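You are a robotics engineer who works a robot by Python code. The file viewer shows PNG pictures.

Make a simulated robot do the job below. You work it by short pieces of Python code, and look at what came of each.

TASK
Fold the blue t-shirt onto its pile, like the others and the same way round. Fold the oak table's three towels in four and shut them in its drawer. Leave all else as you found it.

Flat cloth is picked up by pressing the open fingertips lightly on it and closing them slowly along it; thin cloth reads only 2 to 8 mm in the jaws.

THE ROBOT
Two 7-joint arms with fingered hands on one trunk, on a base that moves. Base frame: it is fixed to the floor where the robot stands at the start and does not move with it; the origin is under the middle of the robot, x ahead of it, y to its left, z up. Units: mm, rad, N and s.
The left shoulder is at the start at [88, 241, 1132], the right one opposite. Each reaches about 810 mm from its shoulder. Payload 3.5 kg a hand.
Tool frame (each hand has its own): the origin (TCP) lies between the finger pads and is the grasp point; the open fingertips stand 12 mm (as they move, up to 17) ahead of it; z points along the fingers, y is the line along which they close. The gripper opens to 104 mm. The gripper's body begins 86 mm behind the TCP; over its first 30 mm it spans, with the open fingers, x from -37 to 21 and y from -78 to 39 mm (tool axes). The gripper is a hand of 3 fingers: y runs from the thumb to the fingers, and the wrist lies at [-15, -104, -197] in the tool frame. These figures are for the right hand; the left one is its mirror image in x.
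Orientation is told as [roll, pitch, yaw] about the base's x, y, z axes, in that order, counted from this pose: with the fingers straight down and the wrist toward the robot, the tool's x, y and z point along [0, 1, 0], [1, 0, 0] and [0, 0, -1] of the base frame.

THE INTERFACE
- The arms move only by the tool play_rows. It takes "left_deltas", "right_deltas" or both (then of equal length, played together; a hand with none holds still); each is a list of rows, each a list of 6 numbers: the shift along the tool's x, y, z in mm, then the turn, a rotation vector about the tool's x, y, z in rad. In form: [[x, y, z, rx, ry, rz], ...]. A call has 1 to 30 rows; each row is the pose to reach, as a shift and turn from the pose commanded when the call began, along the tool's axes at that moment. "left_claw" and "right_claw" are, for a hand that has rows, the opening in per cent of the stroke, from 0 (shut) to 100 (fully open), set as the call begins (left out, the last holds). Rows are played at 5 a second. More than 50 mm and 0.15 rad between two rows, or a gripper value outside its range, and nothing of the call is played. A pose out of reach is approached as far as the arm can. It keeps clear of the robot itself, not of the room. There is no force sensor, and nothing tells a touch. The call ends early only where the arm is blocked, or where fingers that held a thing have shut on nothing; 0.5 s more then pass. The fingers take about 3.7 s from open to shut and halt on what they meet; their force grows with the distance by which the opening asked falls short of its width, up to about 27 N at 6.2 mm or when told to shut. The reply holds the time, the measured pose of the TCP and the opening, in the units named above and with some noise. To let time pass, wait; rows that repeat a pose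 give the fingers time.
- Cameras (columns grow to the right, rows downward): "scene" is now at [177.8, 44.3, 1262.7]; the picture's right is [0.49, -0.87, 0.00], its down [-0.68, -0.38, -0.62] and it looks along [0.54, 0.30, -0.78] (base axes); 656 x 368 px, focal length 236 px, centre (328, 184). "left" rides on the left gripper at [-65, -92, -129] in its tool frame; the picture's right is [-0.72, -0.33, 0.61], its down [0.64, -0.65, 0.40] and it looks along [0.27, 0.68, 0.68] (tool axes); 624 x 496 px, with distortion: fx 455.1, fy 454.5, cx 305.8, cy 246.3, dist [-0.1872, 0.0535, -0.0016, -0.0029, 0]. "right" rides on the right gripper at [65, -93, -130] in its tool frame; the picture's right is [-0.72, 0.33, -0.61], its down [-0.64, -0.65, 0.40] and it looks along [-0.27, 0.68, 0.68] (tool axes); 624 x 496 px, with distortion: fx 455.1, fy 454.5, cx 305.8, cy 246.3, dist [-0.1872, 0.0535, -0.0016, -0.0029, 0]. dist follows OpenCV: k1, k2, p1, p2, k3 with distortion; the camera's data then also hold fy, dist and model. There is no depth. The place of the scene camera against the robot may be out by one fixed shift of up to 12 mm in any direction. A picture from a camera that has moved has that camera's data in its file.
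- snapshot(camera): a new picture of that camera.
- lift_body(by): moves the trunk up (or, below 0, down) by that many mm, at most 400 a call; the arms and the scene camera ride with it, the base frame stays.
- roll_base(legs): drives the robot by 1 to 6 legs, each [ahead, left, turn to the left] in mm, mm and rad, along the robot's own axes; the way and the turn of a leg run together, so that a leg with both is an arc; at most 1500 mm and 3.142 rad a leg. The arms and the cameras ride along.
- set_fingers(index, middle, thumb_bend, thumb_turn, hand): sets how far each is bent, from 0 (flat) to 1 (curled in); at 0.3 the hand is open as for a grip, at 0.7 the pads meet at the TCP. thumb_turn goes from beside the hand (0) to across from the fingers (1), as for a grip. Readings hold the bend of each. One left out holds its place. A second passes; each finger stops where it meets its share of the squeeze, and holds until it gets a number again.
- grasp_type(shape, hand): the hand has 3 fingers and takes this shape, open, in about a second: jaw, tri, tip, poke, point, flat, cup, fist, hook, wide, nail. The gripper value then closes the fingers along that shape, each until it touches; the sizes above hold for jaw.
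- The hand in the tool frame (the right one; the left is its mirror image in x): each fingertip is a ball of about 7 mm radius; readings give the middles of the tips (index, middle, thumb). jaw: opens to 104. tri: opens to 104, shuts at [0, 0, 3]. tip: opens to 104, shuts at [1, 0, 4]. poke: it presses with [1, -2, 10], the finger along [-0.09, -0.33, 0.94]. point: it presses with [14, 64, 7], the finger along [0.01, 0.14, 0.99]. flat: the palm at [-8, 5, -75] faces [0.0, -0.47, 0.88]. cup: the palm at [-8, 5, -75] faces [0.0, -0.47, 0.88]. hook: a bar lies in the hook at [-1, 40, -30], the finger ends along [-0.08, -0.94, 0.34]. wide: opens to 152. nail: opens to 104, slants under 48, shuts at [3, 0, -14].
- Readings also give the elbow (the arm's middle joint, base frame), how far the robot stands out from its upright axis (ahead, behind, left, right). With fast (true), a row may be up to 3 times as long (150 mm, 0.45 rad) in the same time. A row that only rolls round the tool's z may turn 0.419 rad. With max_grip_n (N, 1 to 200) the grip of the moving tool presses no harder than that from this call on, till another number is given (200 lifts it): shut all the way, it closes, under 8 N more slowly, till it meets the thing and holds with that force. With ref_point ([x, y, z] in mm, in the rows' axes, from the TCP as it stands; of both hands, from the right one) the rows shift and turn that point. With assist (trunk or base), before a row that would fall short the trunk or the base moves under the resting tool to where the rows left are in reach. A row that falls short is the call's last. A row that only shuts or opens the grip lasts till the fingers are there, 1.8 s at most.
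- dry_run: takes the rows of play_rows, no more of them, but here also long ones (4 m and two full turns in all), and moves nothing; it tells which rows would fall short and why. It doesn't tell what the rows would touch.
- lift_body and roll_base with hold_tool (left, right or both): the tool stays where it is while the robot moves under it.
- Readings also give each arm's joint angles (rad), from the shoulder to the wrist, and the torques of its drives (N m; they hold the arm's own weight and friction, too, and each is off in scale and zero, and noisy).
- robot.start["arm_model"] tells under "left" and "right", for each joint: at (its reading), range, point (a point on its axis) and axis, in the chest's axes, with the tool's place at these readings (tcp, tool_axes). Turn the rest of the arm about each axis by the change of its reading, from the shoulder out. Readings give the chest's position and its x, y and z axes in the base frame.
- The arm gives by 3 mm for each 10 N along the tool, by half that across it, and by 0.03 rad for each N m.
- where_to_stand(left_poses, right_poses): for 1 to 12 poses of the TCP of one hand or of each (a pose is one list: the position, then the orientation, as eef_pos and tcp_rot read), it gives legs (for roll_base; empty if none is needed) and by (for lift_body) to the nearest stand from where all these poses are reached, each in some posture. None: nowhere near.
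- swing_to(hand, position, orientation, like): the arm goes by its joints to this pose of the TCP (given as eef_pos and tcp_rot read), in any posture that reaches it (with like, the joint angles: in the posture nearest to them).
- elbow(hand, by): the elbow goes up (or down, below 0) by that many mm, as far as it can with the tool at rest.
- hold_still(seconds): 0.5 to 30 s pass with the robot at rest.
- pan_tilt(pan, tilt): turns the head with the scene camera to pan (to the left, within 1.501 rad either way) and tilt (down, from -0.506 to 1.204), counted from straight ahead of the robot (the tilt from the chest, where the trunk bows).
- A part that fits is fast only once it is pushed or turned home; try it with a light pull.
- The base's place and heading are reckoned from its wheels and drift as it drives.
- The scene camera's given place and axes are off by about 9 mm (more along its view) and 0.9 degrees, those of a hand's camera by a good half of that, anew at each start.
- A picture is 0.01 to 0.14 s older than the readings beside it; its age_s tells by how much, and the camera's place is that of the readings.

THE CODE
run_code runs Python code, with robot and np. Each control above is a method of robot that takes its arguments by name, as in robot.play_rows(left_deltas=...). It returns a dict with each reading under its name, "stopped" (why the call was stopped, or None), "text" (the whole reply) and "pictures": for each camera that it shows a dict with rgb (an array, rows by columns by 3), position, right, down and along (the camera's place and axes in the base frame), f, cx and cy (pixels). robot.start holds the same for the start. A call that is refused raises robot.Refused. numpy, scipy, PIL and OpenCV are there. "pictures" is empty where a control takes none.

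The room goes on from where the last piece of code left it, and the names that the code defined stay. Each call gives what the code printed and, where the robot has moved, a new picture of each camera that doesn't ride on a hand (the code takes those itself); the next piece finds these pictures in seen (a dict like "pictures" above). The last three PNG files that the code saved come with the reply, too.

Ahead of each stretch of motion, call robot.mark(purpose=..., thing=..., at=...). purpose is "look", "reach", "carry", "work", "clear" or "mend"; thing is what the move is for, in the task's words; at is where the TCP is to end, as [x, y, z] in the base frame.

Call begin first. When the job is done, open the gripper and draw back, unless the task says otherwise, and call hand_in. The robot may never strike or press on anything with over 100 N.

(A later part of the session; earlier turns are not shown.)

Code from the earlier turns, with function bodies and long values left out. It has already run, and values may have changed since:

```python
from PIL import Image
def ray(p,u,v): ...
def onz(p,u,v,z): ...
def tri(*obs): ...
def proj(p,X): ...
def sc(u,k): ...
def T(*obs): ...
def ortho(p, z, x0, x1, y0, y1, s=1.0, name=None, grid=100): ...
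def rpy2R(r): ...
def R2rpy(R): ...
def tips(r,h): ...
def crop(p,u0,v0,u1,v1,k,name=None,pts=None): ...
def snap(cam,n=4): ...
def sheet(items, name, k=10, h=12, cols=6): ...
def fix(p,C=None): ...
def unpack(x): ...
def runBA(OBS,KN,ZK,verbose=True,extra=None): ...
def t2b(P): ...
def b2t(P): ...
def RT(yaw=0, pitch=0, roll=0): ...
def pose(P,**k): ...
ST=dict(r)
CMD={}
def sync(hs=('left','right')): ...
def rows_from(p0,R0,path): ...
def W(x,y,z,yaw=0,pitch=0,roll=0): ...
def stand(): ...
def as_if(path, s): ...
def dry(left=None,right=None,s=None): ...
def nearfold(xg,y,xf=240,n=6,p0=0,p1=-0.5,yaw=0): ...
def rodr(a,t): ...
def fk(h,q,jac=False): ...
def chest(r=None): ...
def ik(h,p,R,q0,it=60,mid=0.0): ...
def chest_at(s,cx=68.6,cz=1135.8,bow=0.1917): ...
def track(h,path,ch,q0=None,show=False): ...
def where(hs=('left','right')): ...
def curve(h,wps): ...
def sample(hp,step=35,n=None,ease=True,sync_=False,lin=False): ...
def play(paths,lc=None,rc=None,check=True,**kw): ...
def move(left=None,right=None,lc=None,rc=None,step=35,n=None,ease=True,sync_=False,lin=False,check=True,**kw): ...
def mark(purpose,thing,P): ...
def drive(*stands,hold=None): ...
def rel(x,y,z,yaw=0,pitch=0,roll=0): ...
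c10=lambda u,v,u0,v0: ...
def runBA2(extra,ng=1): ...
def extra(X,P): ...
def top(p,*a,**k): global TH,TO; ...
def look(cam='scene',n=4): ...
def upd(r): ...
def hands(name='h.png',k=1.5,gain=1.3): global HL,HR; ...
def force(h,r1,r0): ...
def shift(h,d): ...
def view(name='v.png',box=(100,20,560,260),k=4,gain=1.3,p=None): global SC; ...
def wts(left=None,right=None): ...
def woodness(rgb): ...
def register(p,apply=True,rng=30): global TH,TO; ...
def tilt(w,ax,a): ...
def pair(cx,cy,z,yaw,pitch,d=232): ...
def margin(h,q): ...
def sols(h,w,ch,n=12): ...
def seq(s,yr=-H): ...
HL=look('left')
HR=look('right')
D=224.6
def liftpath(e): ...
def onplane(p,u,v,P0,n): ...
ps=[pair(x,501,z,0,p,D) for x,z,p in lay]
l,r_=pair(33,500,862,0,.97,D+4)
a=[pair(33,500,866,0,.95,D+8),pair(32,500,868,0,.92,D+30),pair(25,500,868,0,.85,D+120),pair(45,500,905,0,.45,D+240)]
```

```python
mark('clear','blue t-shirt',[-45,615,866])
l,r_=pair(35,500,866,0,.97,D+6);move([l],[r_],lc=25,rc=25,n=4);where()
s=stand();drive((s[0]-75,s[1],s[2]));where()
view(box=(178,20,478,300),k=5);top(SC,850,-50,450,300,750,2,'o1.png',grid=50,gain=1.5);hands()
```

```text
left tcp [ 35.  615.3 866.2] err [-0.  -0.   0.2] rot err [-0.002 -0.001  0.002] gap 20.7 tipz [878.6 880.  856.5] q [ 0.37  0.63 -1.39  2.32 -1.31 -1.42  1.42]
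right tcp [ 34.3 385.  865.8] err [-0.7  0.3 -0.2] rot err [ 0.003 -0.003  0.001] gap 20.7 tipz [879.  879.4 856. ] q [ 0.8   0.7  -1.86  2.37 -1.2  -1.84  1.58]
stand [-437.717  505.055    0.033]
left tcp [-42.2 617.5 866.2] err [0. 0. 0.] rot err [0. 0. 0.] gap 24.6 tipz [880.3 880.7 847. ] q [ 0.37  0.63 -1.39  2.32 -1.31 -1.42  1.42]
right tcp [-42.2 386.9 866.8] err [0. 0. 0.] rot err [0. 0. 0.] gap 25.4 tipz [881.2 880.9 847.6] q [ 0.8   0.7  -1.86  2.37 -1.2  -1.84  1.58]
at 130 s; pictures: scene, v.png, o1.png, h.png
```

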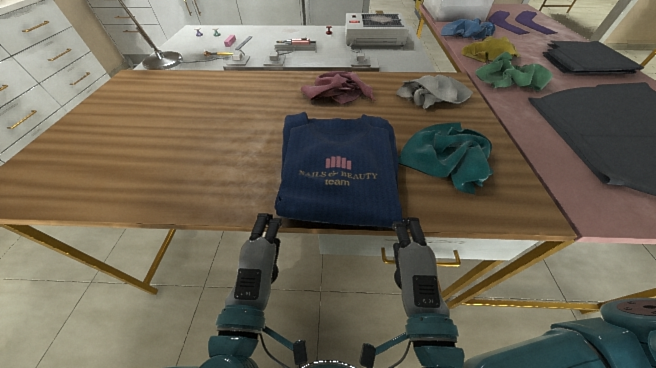

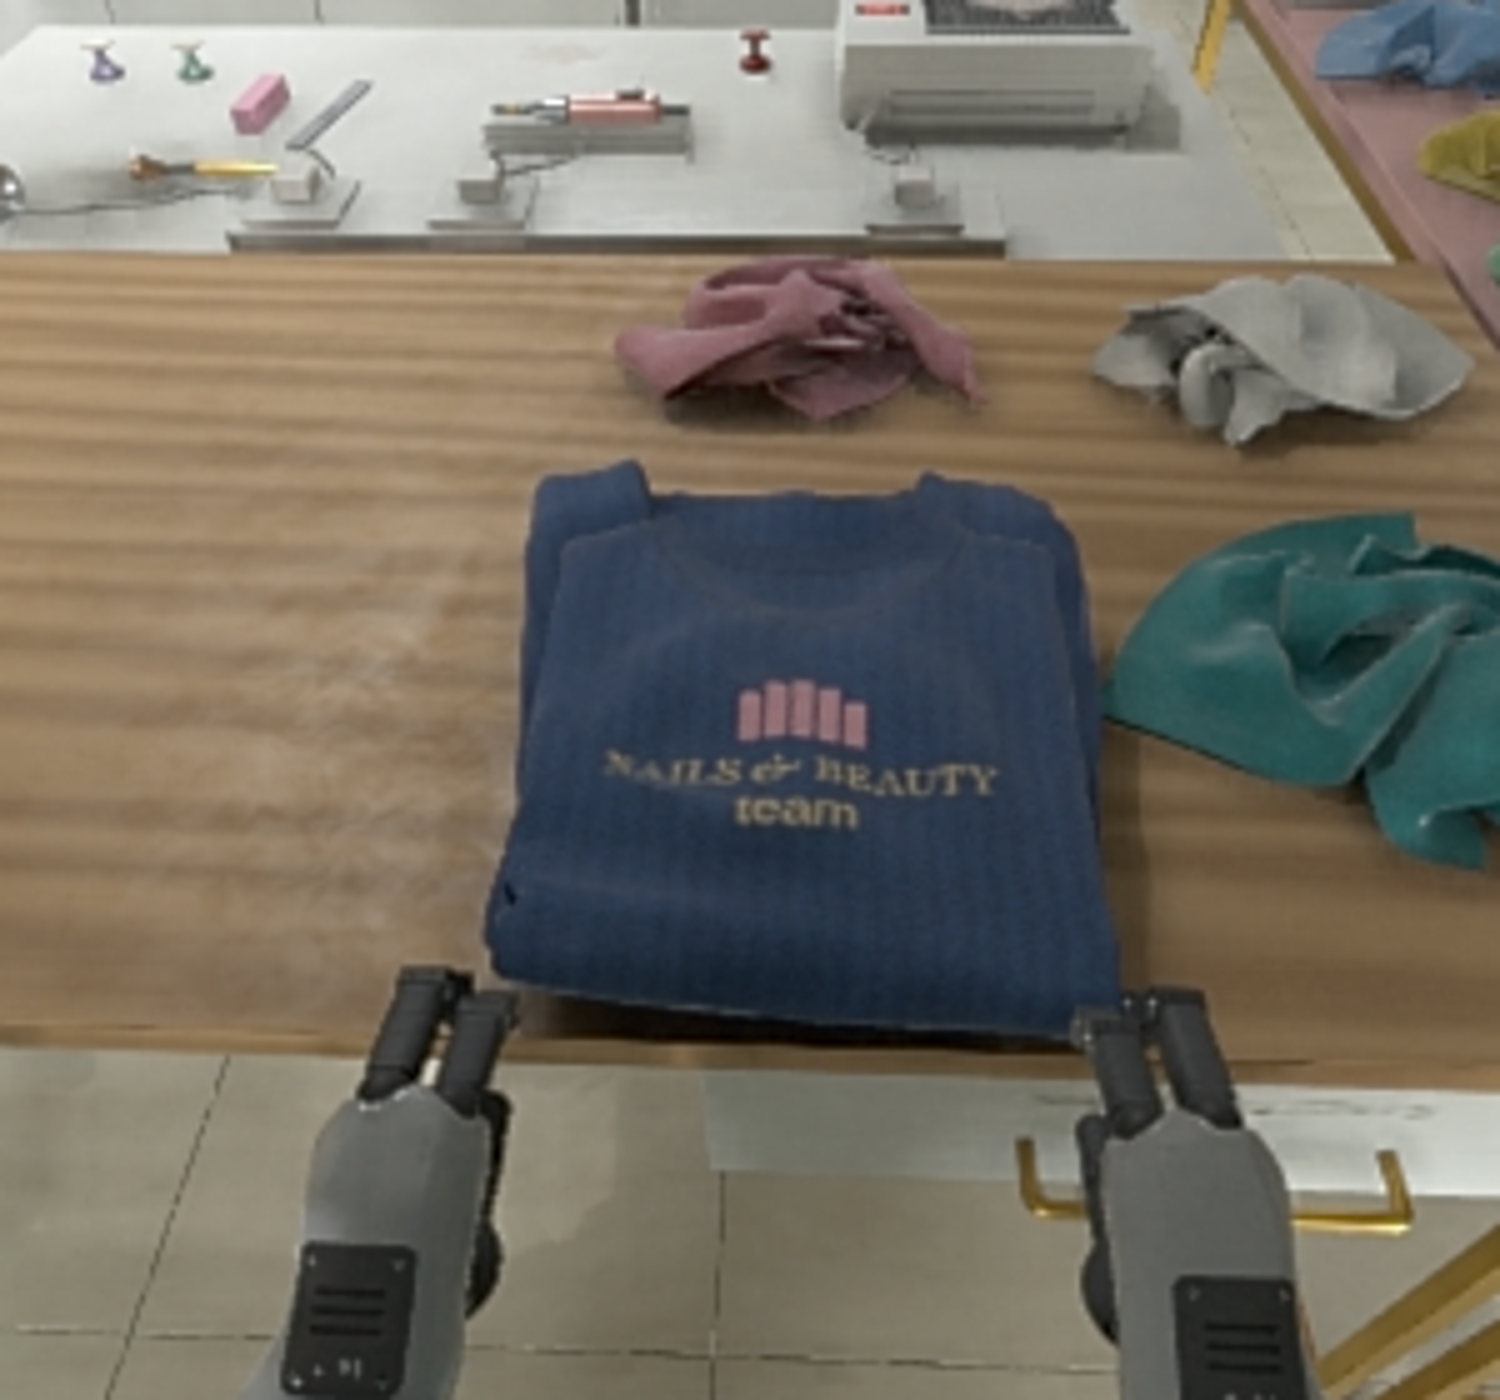

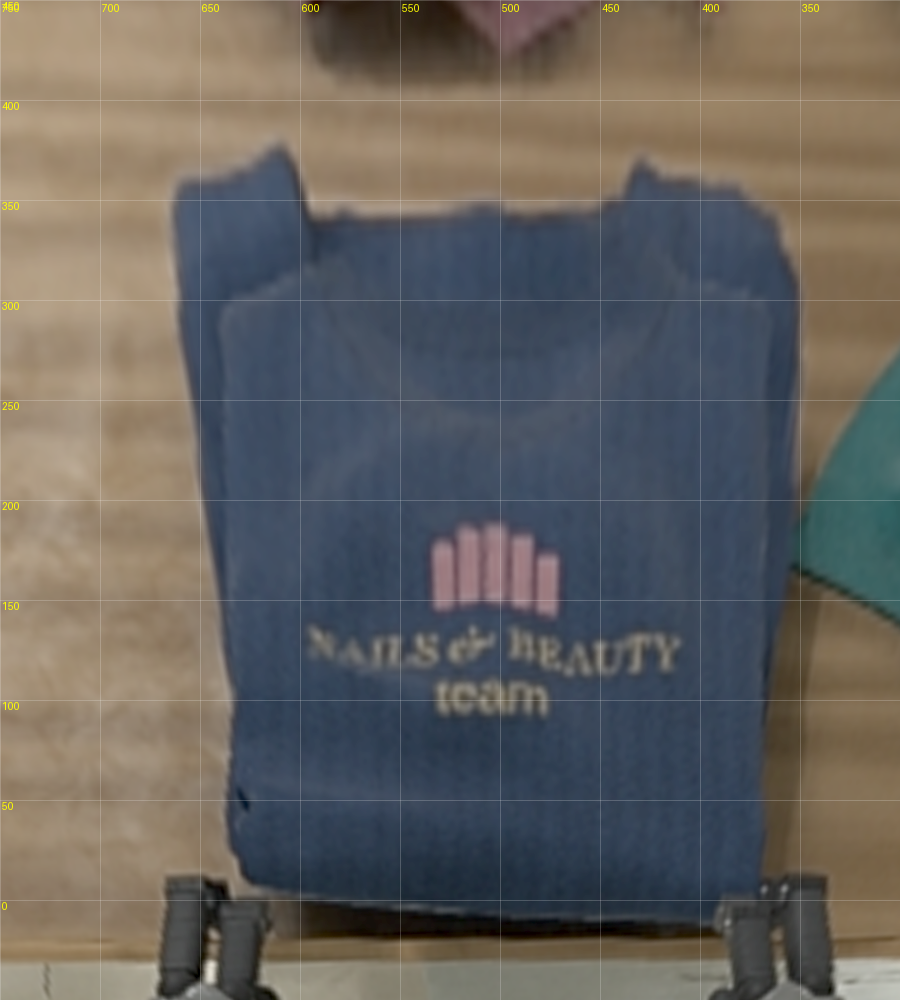

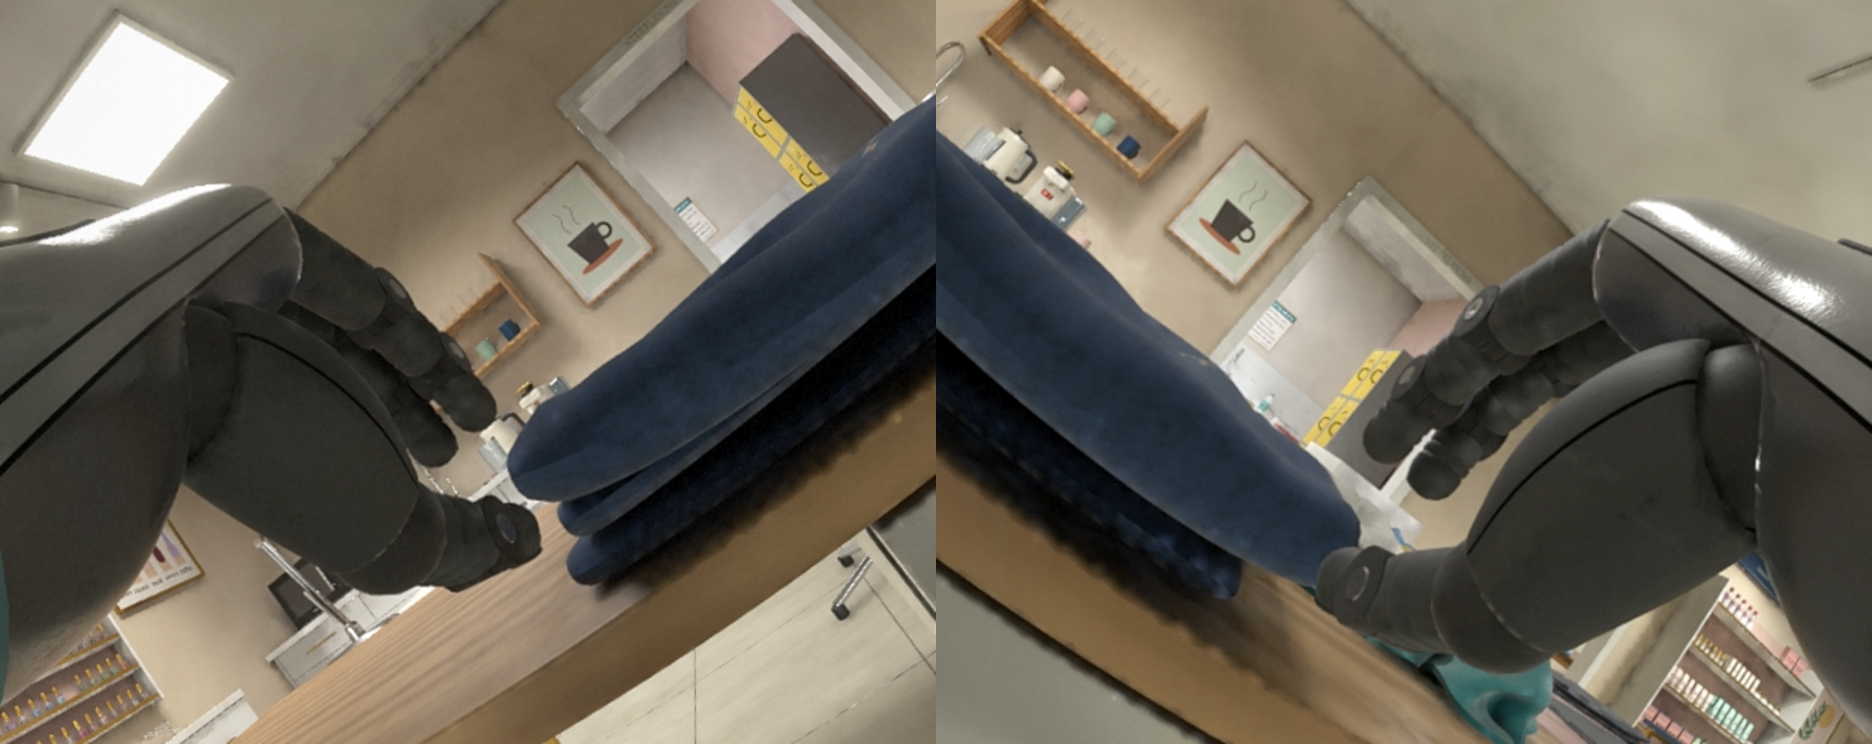

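```python
mark('reach','blue t-shirt',[280,800,930])
move([W(-10,680,890,0,.7),W(50,800,930,0,0)],[W(-10,330,890,0,.7),W(50,210,930,0,0)],step=35,sync_=True);where()
drive((-200,505,0))
view(box=(128,0,656,368),k=3);register(SC);sync();where();print(stand());top(SC,845,-50,750,0,750,1.5,'o1.png',grid=50,gain=1.5);hands()
```

```text
left hand would fall short: row 4, 5, 6, 7, 8, 9, 10, 11, 12 (row 4: joint 4 at its end (1 is at the shoulder); short by 24.0 mm and 0.105 rad; another posture of the arm reaches the last pose; with assist the robot looks for a place from which the rows are in reach)
right hand would fall short: row 3, 4, 5, 6, 7, 8, 9, 10, 11, 12 (row 3: joint 4 at its end (1 is at the shoulder); short by 13.0 mm and 0.052 rad; another posture of the arm reaches the last pose; with assist the robot looks for a place from which the rows are in reach)
left fingertips at the last pose, as now bent (base frame): [[489.0, 786.0, 926.0], [485.0, 803.0, 926.0], [448.0, 781.0, 927.0]]
right fingertips at the last pose, as now bent (base frame): [[646.0, 229.0, 926.0], [650.0, 213.0, 926.0], [608.0, 213.0, 927.0]]
Traceback (most recent call last):
  File "code62", line 3, in <module>
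    move([W(-10,680,890,0,.7),W(50,800,930,0,0)],[W(-10,330,890,0,.7),W(50,210,930,0,0)],step=35,sync_=True);where()
    ~~~~^^^^^^^^^^^^^^^^^^^^^^^^^^^^^^^^^^^^^^^^^^^^^^^^^^^^^^^^^^^^^^^^^^^^^^^^^^^^^^^^^^^^^^^^^^^^^^^^^^^^
  File "code16", line 59, in move
    return play(sample(hp,step,n,ease,sync_,lin),lc,rc,check,**kw)
  File "code16", line 46, in play
    if 'short' in t and 'would fall short' in t: print(t);raise RuntimeError('dry run falls short')
                                                          ^^^^^^^^^^^^^^^^^^^^^^^^^^^^^^^^^^^^^^^^^
RuntimeError: dry run falls short
at 130 s; pictures: scene
```

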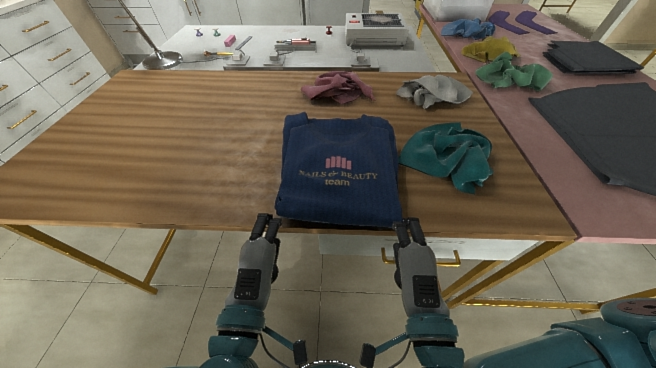

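```python
move([W(5,635,900,0,.92),W(70,720,930,0,.6),W(70,810,930,0,0)],[W(5,375,900,0,.92),W(70,290,930,0,.6),W(70,200,930,0,0)],step=35,sync_=True);where()
drive((-200,505,0))
view(box=(128,0,656,368),k=3);register(SC);sync();where();print(stand());top(SC,845,-50,750,0,750,1.5,'o1.png',grid=50,gain=1.5);hands()
```

```text
right hand would fall short: row 5, 6, 7, 8, 9, 10, 11, 12, 13, 14 (row 5: joint 4 at its end (1 is at the shoulder); short by 20.0 mm and 0.052 rad; another posture of the arm reaches the last pose; with assist the robot looks for a place from which the rows are in reach)
left fingertips at the last pose, as now bent (base frame): [[506.0, 801.0, 926.0], [501.0, 818.0, 926.0], [465.0, 796.0, 927.0]]
right fingertips at the last pose, as now bent (base frame): [[668.0, 225.0, 926.0], [672.0, 209.0, 926.0], [630.0, 208.0, 927.0]]
Traceback (most recent call last):
  File "code63", line 2, in <module>
    move([W(5,635,900,0,.92),W(70,720,930,0,.6),W(70,810,930,0,0)],[W(5,375,900,0,.92),W(70,290,930,0,.6),W(70,200,930,0,0)],step=35,sync_=True);where()
    ~~~~^^^^^^^^^^^^^^^^^^^^^^^^^^^^^^^^^^^^^^^^^^^^^^^^^^^^^^^^^^^^^^^^^^^^^^^^^^^^^^^^^^^^^^^^^^^^^^^^^^^^^^^^^^^^^^^^^^^^^^^^^^^^^^^^^^^^^^^^
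  File "code16", line 59, in move
    return play(sample(hp,step,n,ease,sync_,lin),lc,rc,check,**kw)
  File "code16", line 46, in play
    if 'short' in t and 'would fall short' in t: print(t);raise RuntimeError('dry run falls short')
                                                          ^^^^^^^^^^^^^^^^^^^^^^^^^^^^^^^^^^^^^^^^^
RuntimeError: dry run falls short
at 130 s; pictures: scene
```

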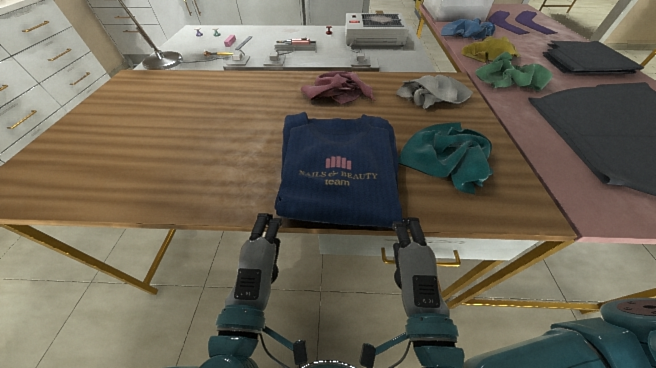

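```python
def wdist(h,w,ch=None):
    c,Rc=ch or chest();sg=1 if h=='left' else -1
    return np.linalg.norm(w[0]+w[1]@[15*sg,-104,-197]-(c+Rc@[20,240.5*sg,0]))
def play(paths,lc=None,rc=None,check=True,**kw):
    N=len(next(iter(paths.values())));parts=int(np.ceil(N/30));b=np.linspace(0,N,parts+1).round().astype(int)
    if check:
        idx=np.unique(np.linspace(0,N-1,min(N,30)).round().astype(int))
        t=robot.dry_run(**{h+'_deltas':rows_from(*CMD[h],[pa[i] for i in idx]) for h,pa in paths.items()})['text']
        if 'would fall short' in t:
            print([l for l in t.split('\n') if 'fingertips' not in l],{h:[int(wdist(h,pa[i])) for i in idx] for h,pa in paths.items()});raise SystemError('dry run falls short')
    if check=='only':return True
    for i0,i1 in zip(b[:-1],b[1:]):
        a={h+'_deltas':rows_from(*CMD[h],pa[i0:i1]) for h,pa in paths.items()}
        if i0==0:
            if lc is not None:a['left_claw']=lc
            if rc is not None:a['right_claw']=rc
        r=upd(robot.play_rows(**a,**kw))
        if r.get('stopped'):
            sync(paths.keys());where();raise SystemError('stopped')
        for h,pa in paths.items():CMD[h]=pa[i1-1]
    return r
def test(*a,**k):
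    try: return move(*a,check='only',**k)
    except SystemError: return False
A=[W(10,630,905,0,.95),W(100,710,940,0,.6),W(80,810,930,0,0)];B=[W(10,380,905,0,.95),W(110,300,940,0,.6),W(90,200,930,0,0)]
if test(A,B,sync_=True):
    move(A,B,step=35,sync_=True);where()
    drive((-200,505,0))
    view(box=(128,0,656,368),k=3);register(SC);sync();where();print(stand());top(SC,845,-50,750,0,750,1.5,'o1.png',grid=50,gain=1.5);hands()
```

```text
left tcp [ 79.8 810.1 930.1] err [-0.2  0.1  0.1] rot err [-0.002  0.002  0.002] gap 24.6 tipz [926.3 926.6 927.2] q [ 1.07  1.02 -0.74  2.09  0.9  -1.47  0.78]
right tcp [ 90.3 199.9 930. ] err [ 0.3 -0.1  0. ] rot err [ 0.002 -0.    -0.003] gap 25.4 tipz [926.4 925.4 926.9] q [ 1.37  1.25 -1.13  2.09  1.01 -1.26  0.89]
stand [-199.815  506.805   -0.002]
reg [ 0.0453  1.9165 -0.0001] {'far': (50, -0.4), 'left': (5, -1.6), 'right': (28, -0.0)}
left tcp [332.1 786.2 929.9] err [0. 0. 0.] rot err [0. 0. 0.] gap 24.6 tipz [926.1 926.4 927. ] q [ 1.07  1.02 -0.74  2.08  0.9  -1.47  0.78]
right tcp [318.7 176.5 930.1] err [0. 0. 0.] rot err [0. 0. 0.] gap 25.4 tipz [926.5 925.5 927. ] q [ 1.37  1.25 -1.14  2.09  1.01 -1.26  0.9 ]
[-199.8607  504.8408   -0.0022]
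at 136 s; pictures: scene, v.png, o1.png, h.png
```

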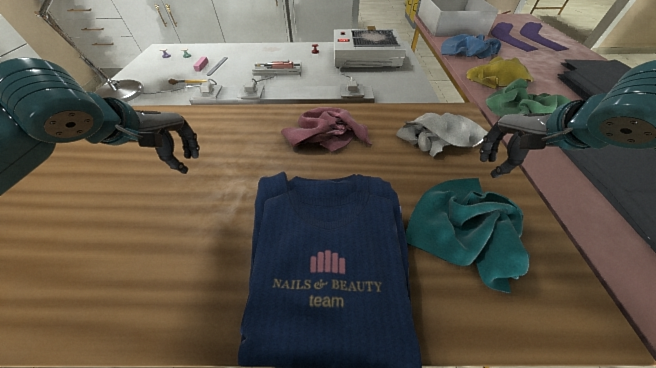

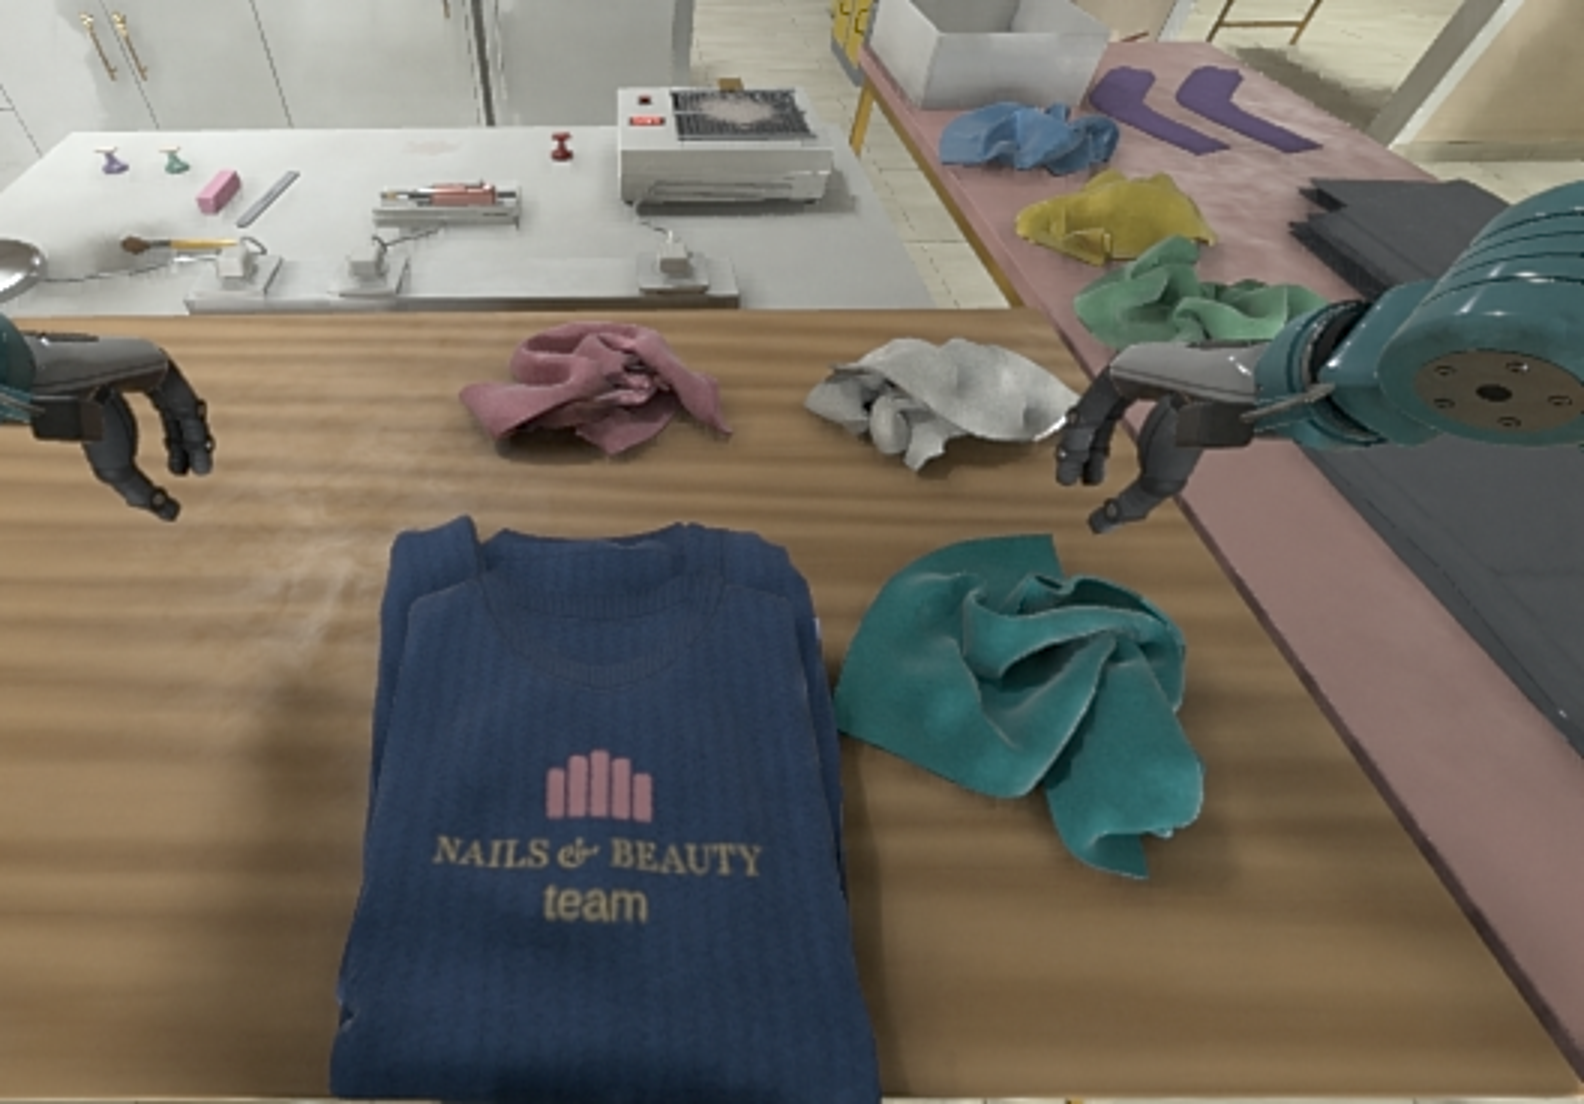

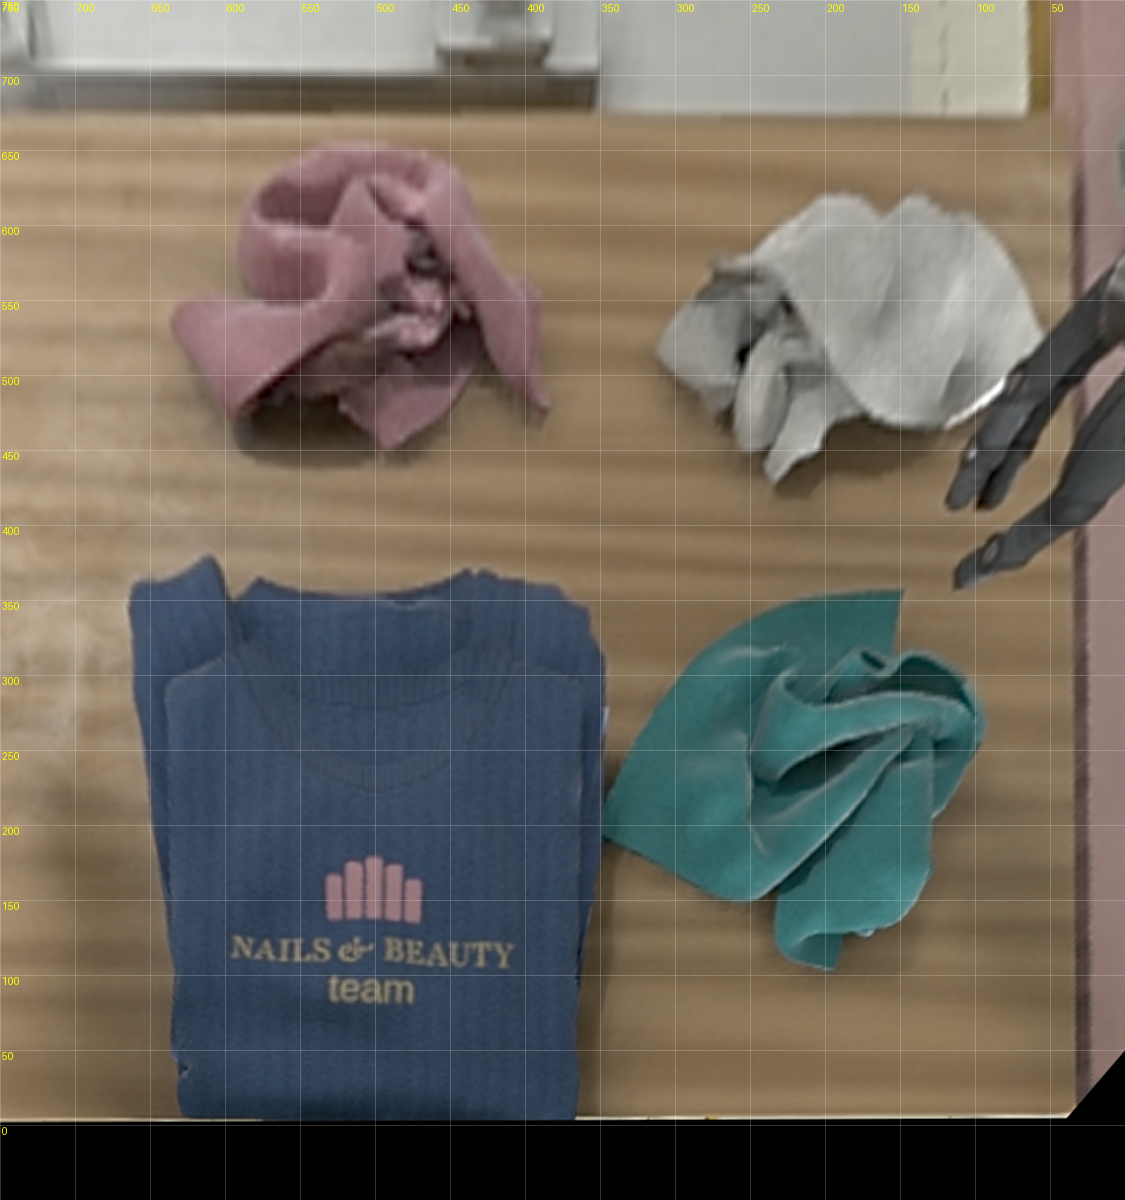

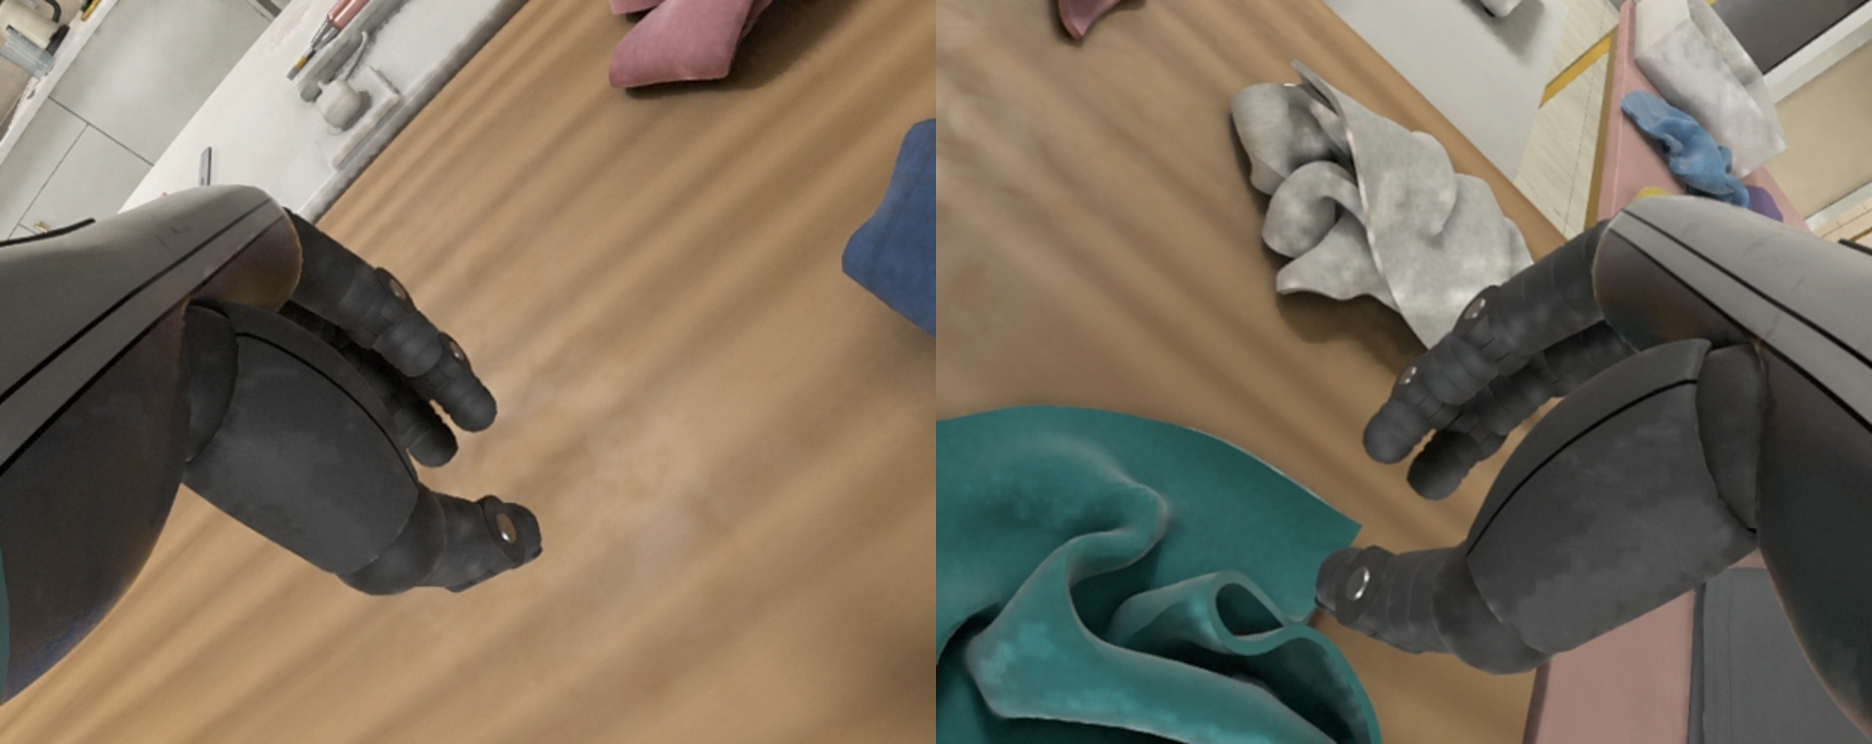

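```python
S5=SC
mark('reach','blue t-shirt',[325,632,885])
move([W(325,632,885,0,0)],[W(325,385,885,0,0)],step=35);where()
hands(gain=1.7)
I=Image.new('RGB',(1800,1000))
for i,p in enumerate((HL,HR)): I.paste(top(p,845,100,600,290,740,2,grid=50,gain=1.7),(900*i,0))
I.save('o0.png')
```

```text
left tcp [325.9 632.1 885. ] err [0.9 0.1 0. ] rot err [ 0.    -0.004  0.002] gap 24.6 tipz [881.2 881.4 882.1] q [ 1.1   0.57 -0.97  2.06  0.54 -1.71  1.07]
right tcp [325.7 385.2 884.5] err [ 0.7  0.2 -0.5] rot err [ 0.003 -0.002  0.001] gap 25.4 tipz [880.8 879.9 881.5] q [ 1.36  0.62 -1.28  2.04  0.68 -1.59  1.27]
at 138 s; pictures: scene, h.png, o0.png
```

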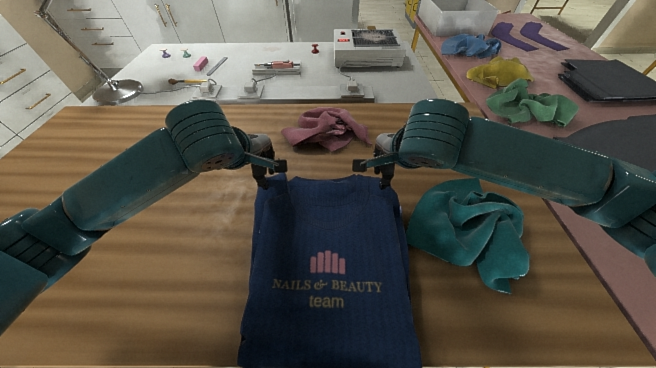

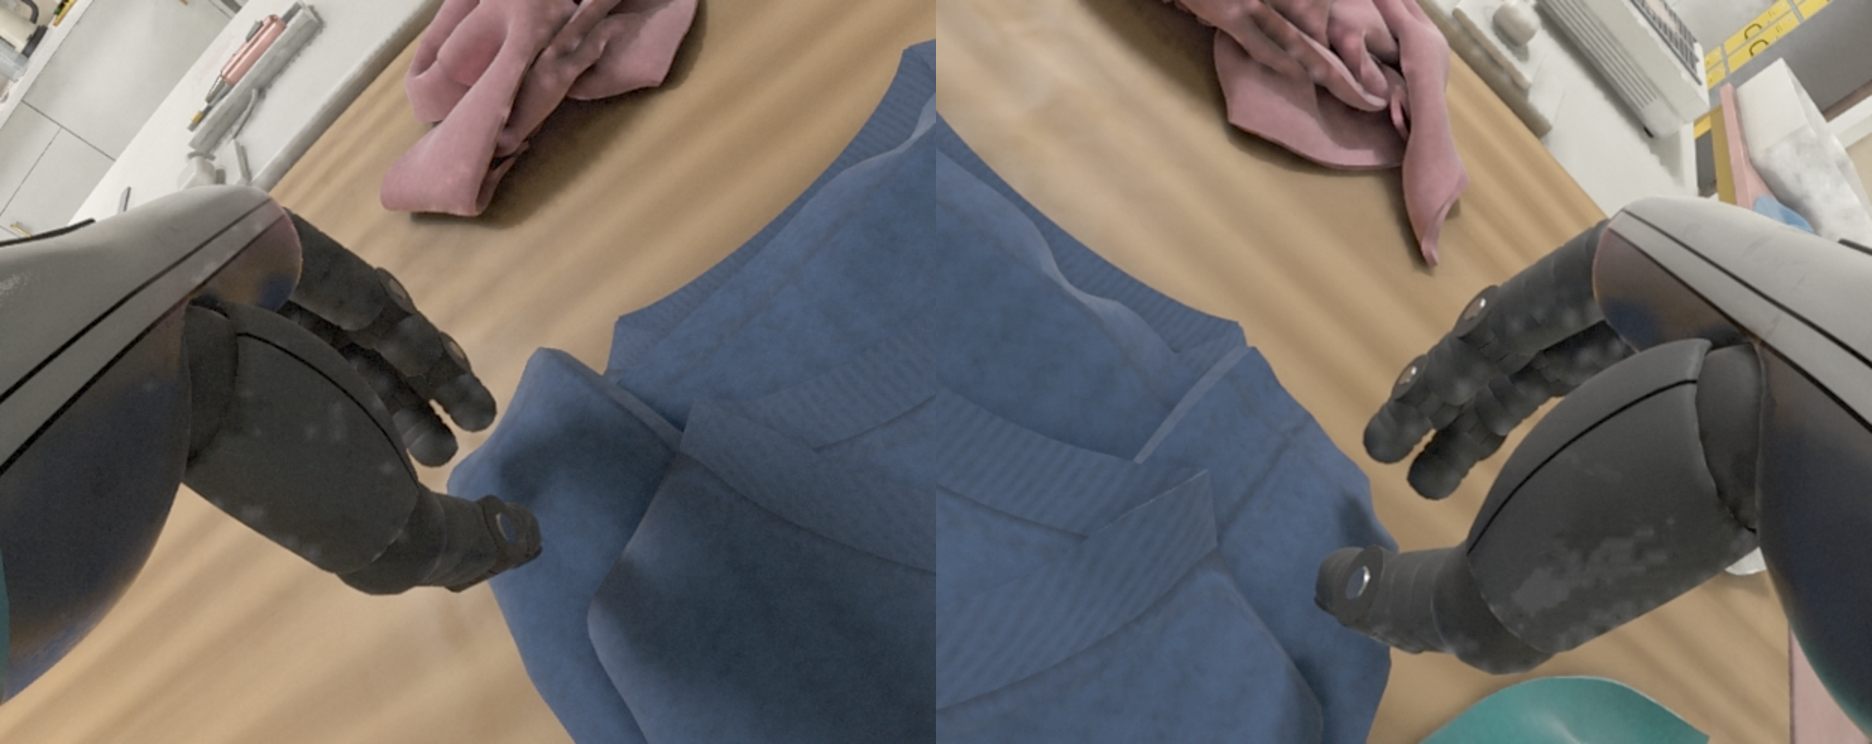

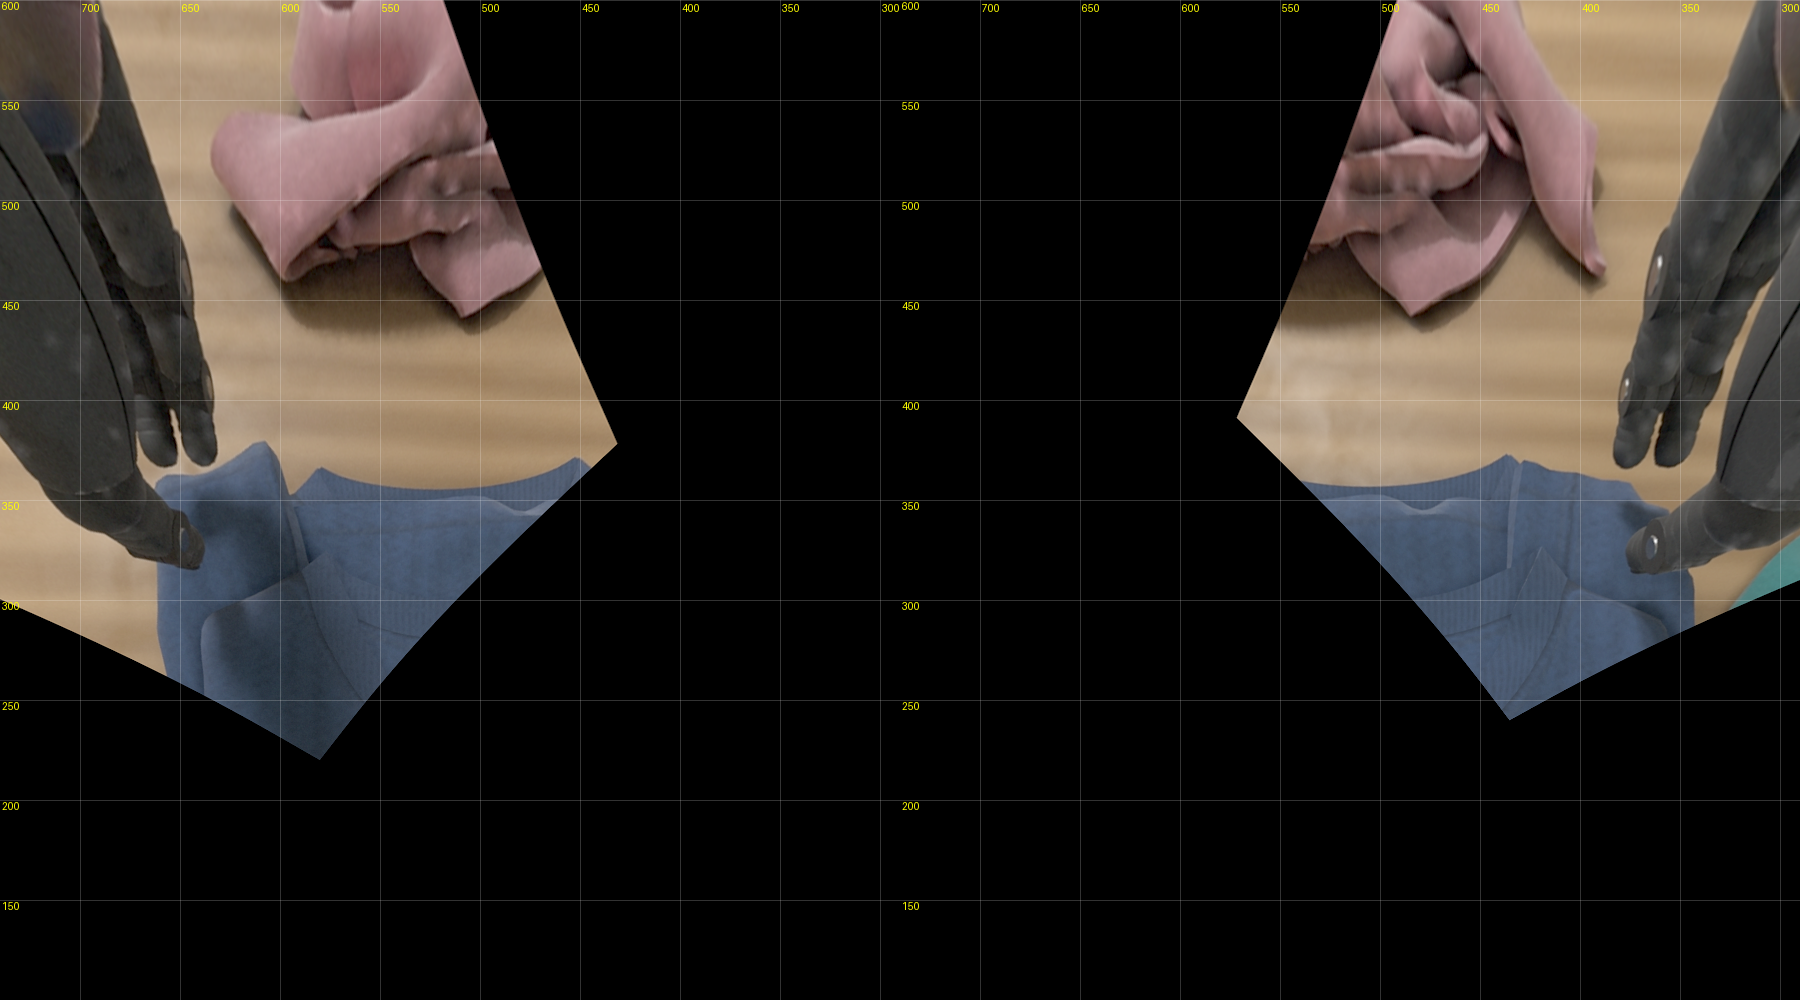

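```python
def TT(*obs):
    x,e=tri(*[(fix(p),u,v) for p,u,v in obs]);return b2t(x).round(1),e
def hl(u,v): return (HL,sc(u,1.5),sc(v,1.5))
def hr(u,v): return (HR,sc(u-936,1.5),sc(v,1.5))
def sv(u,v,p=None,u0=128,v0=0,k=3): return (p or SC,u0+sc(u,k),v0+sc(v,k))
print('flapL tip',TT(hl(545,348),sv(467,517,S5)))
print('flapL out',TT(hl(452,470),sv(397,535,S5)))
print('pile collar L',TT(hl(617,320),sv(502,529,S5)))
print('pile collar R',TT(hl(905,48),hr(1240,321)))
print('collar L',TT(hl(692,402),sv(489,568,S5)))
print('shoulder L',TT(hl(592,600),sv(412,603,S5)))
print('flapR tip',TT(hr(1253,347),sv(693,524,S5)))
print('collar R',TT(hr(1210,473),sv(706,568,S5)))
print('pink c1',TT(hl(660,86),hr(1228,120),sv(609,454,S5)))
print('pink c2',TT(hr(1432,267),sv(730,435,S5)))
```

```text
flapL tip (array([337.6, 596.8, 889.1]), [0.3, 0.3])
flapL out (array([401.7, 682.2, 794.8]), [0.4, 0.4])
pile collar L (array([373.5, 581.2, 834.7]), [0.4, 0.4])
pile collar R (array([394.3, 434.1, 819.2]), [0.7, 0.7])
collar L (array([308. , 578.6, 869.1]), [2.5, 2.5])
shoulder L (array([297. , 638.8, 837.2]), [2.4, 2.4])
flapR tip (array([369.8, 427.4, 843.9]), [0.8, 0.8])
collar R (array([330.4, 417.7, 837.1]), [1.3, 1.3])
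pink c1 (array([495.2, 494. , 802.2]), [1.1, 0.5, 0.9])
pink c2 (array([519.1, 374.1, 804.3]), [1.4, 1.4])
at 138 s; pictures: none, as the robot has not moved
```

```python
mark('mend','blue t-shirt',[292,615,851])
base=dict(ST)
move([W(293,615,868,0,-.08),W(292,615,851,0,-.08)],[W(293,390,868,0,-.08),W(292,390,851,0,-.08)],lc=33,rc=33,step=14,sync_=True)
where();print([force(h,ST,base).round(1) for h in('left','right')]);print(b2t(tips(ST,'left')),b2t(tips(ST,'right')))
hands(gain=1.7)
```

```text
left tcp [293.  614.5 855.8] err [ 1.  -0.5  4.8] rot err [-0.008 -0.005  0.002] gap 33.5 tipz [850.6 849.4 854.7] q [ 1.05  0.54 -1.02  2.09  0.53 -1.74  1.14]
right tcp [293.5 390.2 855.9] err [1.5 0.2 4.9] rot err [-0.007  0.003  0.001] gap 33.5 tipz [850.4 851.1 854.3] q [ 1.31  0.62 -1.32  2.08  0.68 -1.6   1.33]
[array([-2.8, -0.2, -8.3]), array([-0.7, -0.1, -9.7])]
[[315.7847 608.6496 850.5765]
 [315.4382 625.8447 849.4152]
 [267.9722 615.5588 854.6938]] [[316.2666 396.4502 850.4442]
 [317.3972 379.1465 851.1101]
 [268.2154 390.4073 854.3403]]
at 140 s; pictures: scene, h.png
```

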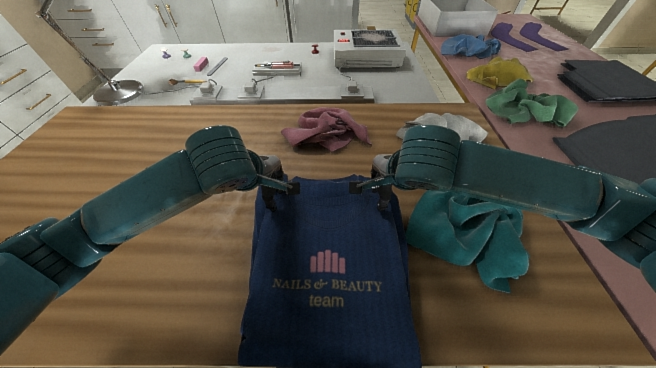

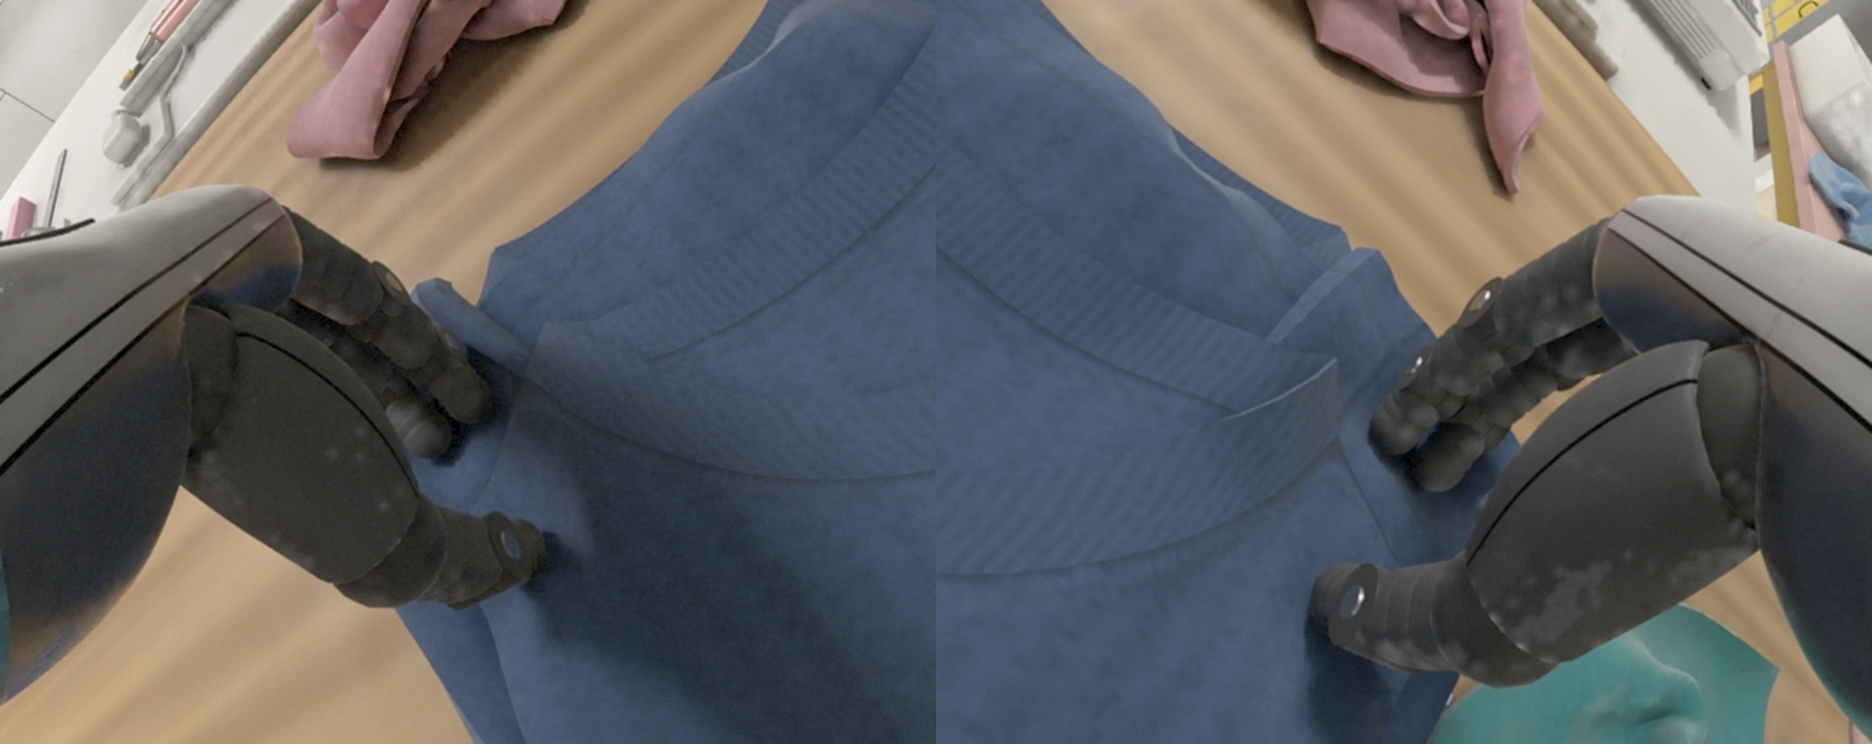

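```python
move([W(294,615,860,0,.14),W(314,615,860,0,.14)],[W(294,390,860,0,.14),W(314,390,860,0,.14)],step=8,sync_=True,lin=True)
where();print([force(h,ST,base).round(1) for h in('left','right')])
hands(gain=1.7);view(box=(178,120,478,368),k=5);top(SC,848,-50,450,300,750,2,'o1.png',grid=50,gain=1.5)
```

```text
left tcp [314.6 614.7 860.4] err [ 0.6 -0.3  0.4] rot err [-0.    -0.001 -0.004] gap 33.9 tipz [859.3 860.5 854.8] q [ 1.03  0.57 -1.1   2.15  0.3  -1.65  1.19]
right tcp [314.6 390.3 860.7] err [0.6 0.3 0.7] rot err [-0.     0.002  0.001] gap 32.4 tipz [859.5 860.  854.2] q [ 1.28  0.64 -1.37  2.14  0.42 -1.56  1.39]
[array([-1.9,  0.8, -0.3]), array([-0.1, -0. , -1.8])]
at 144 s; pictures: scene, h.png, v.png, o1.png
```

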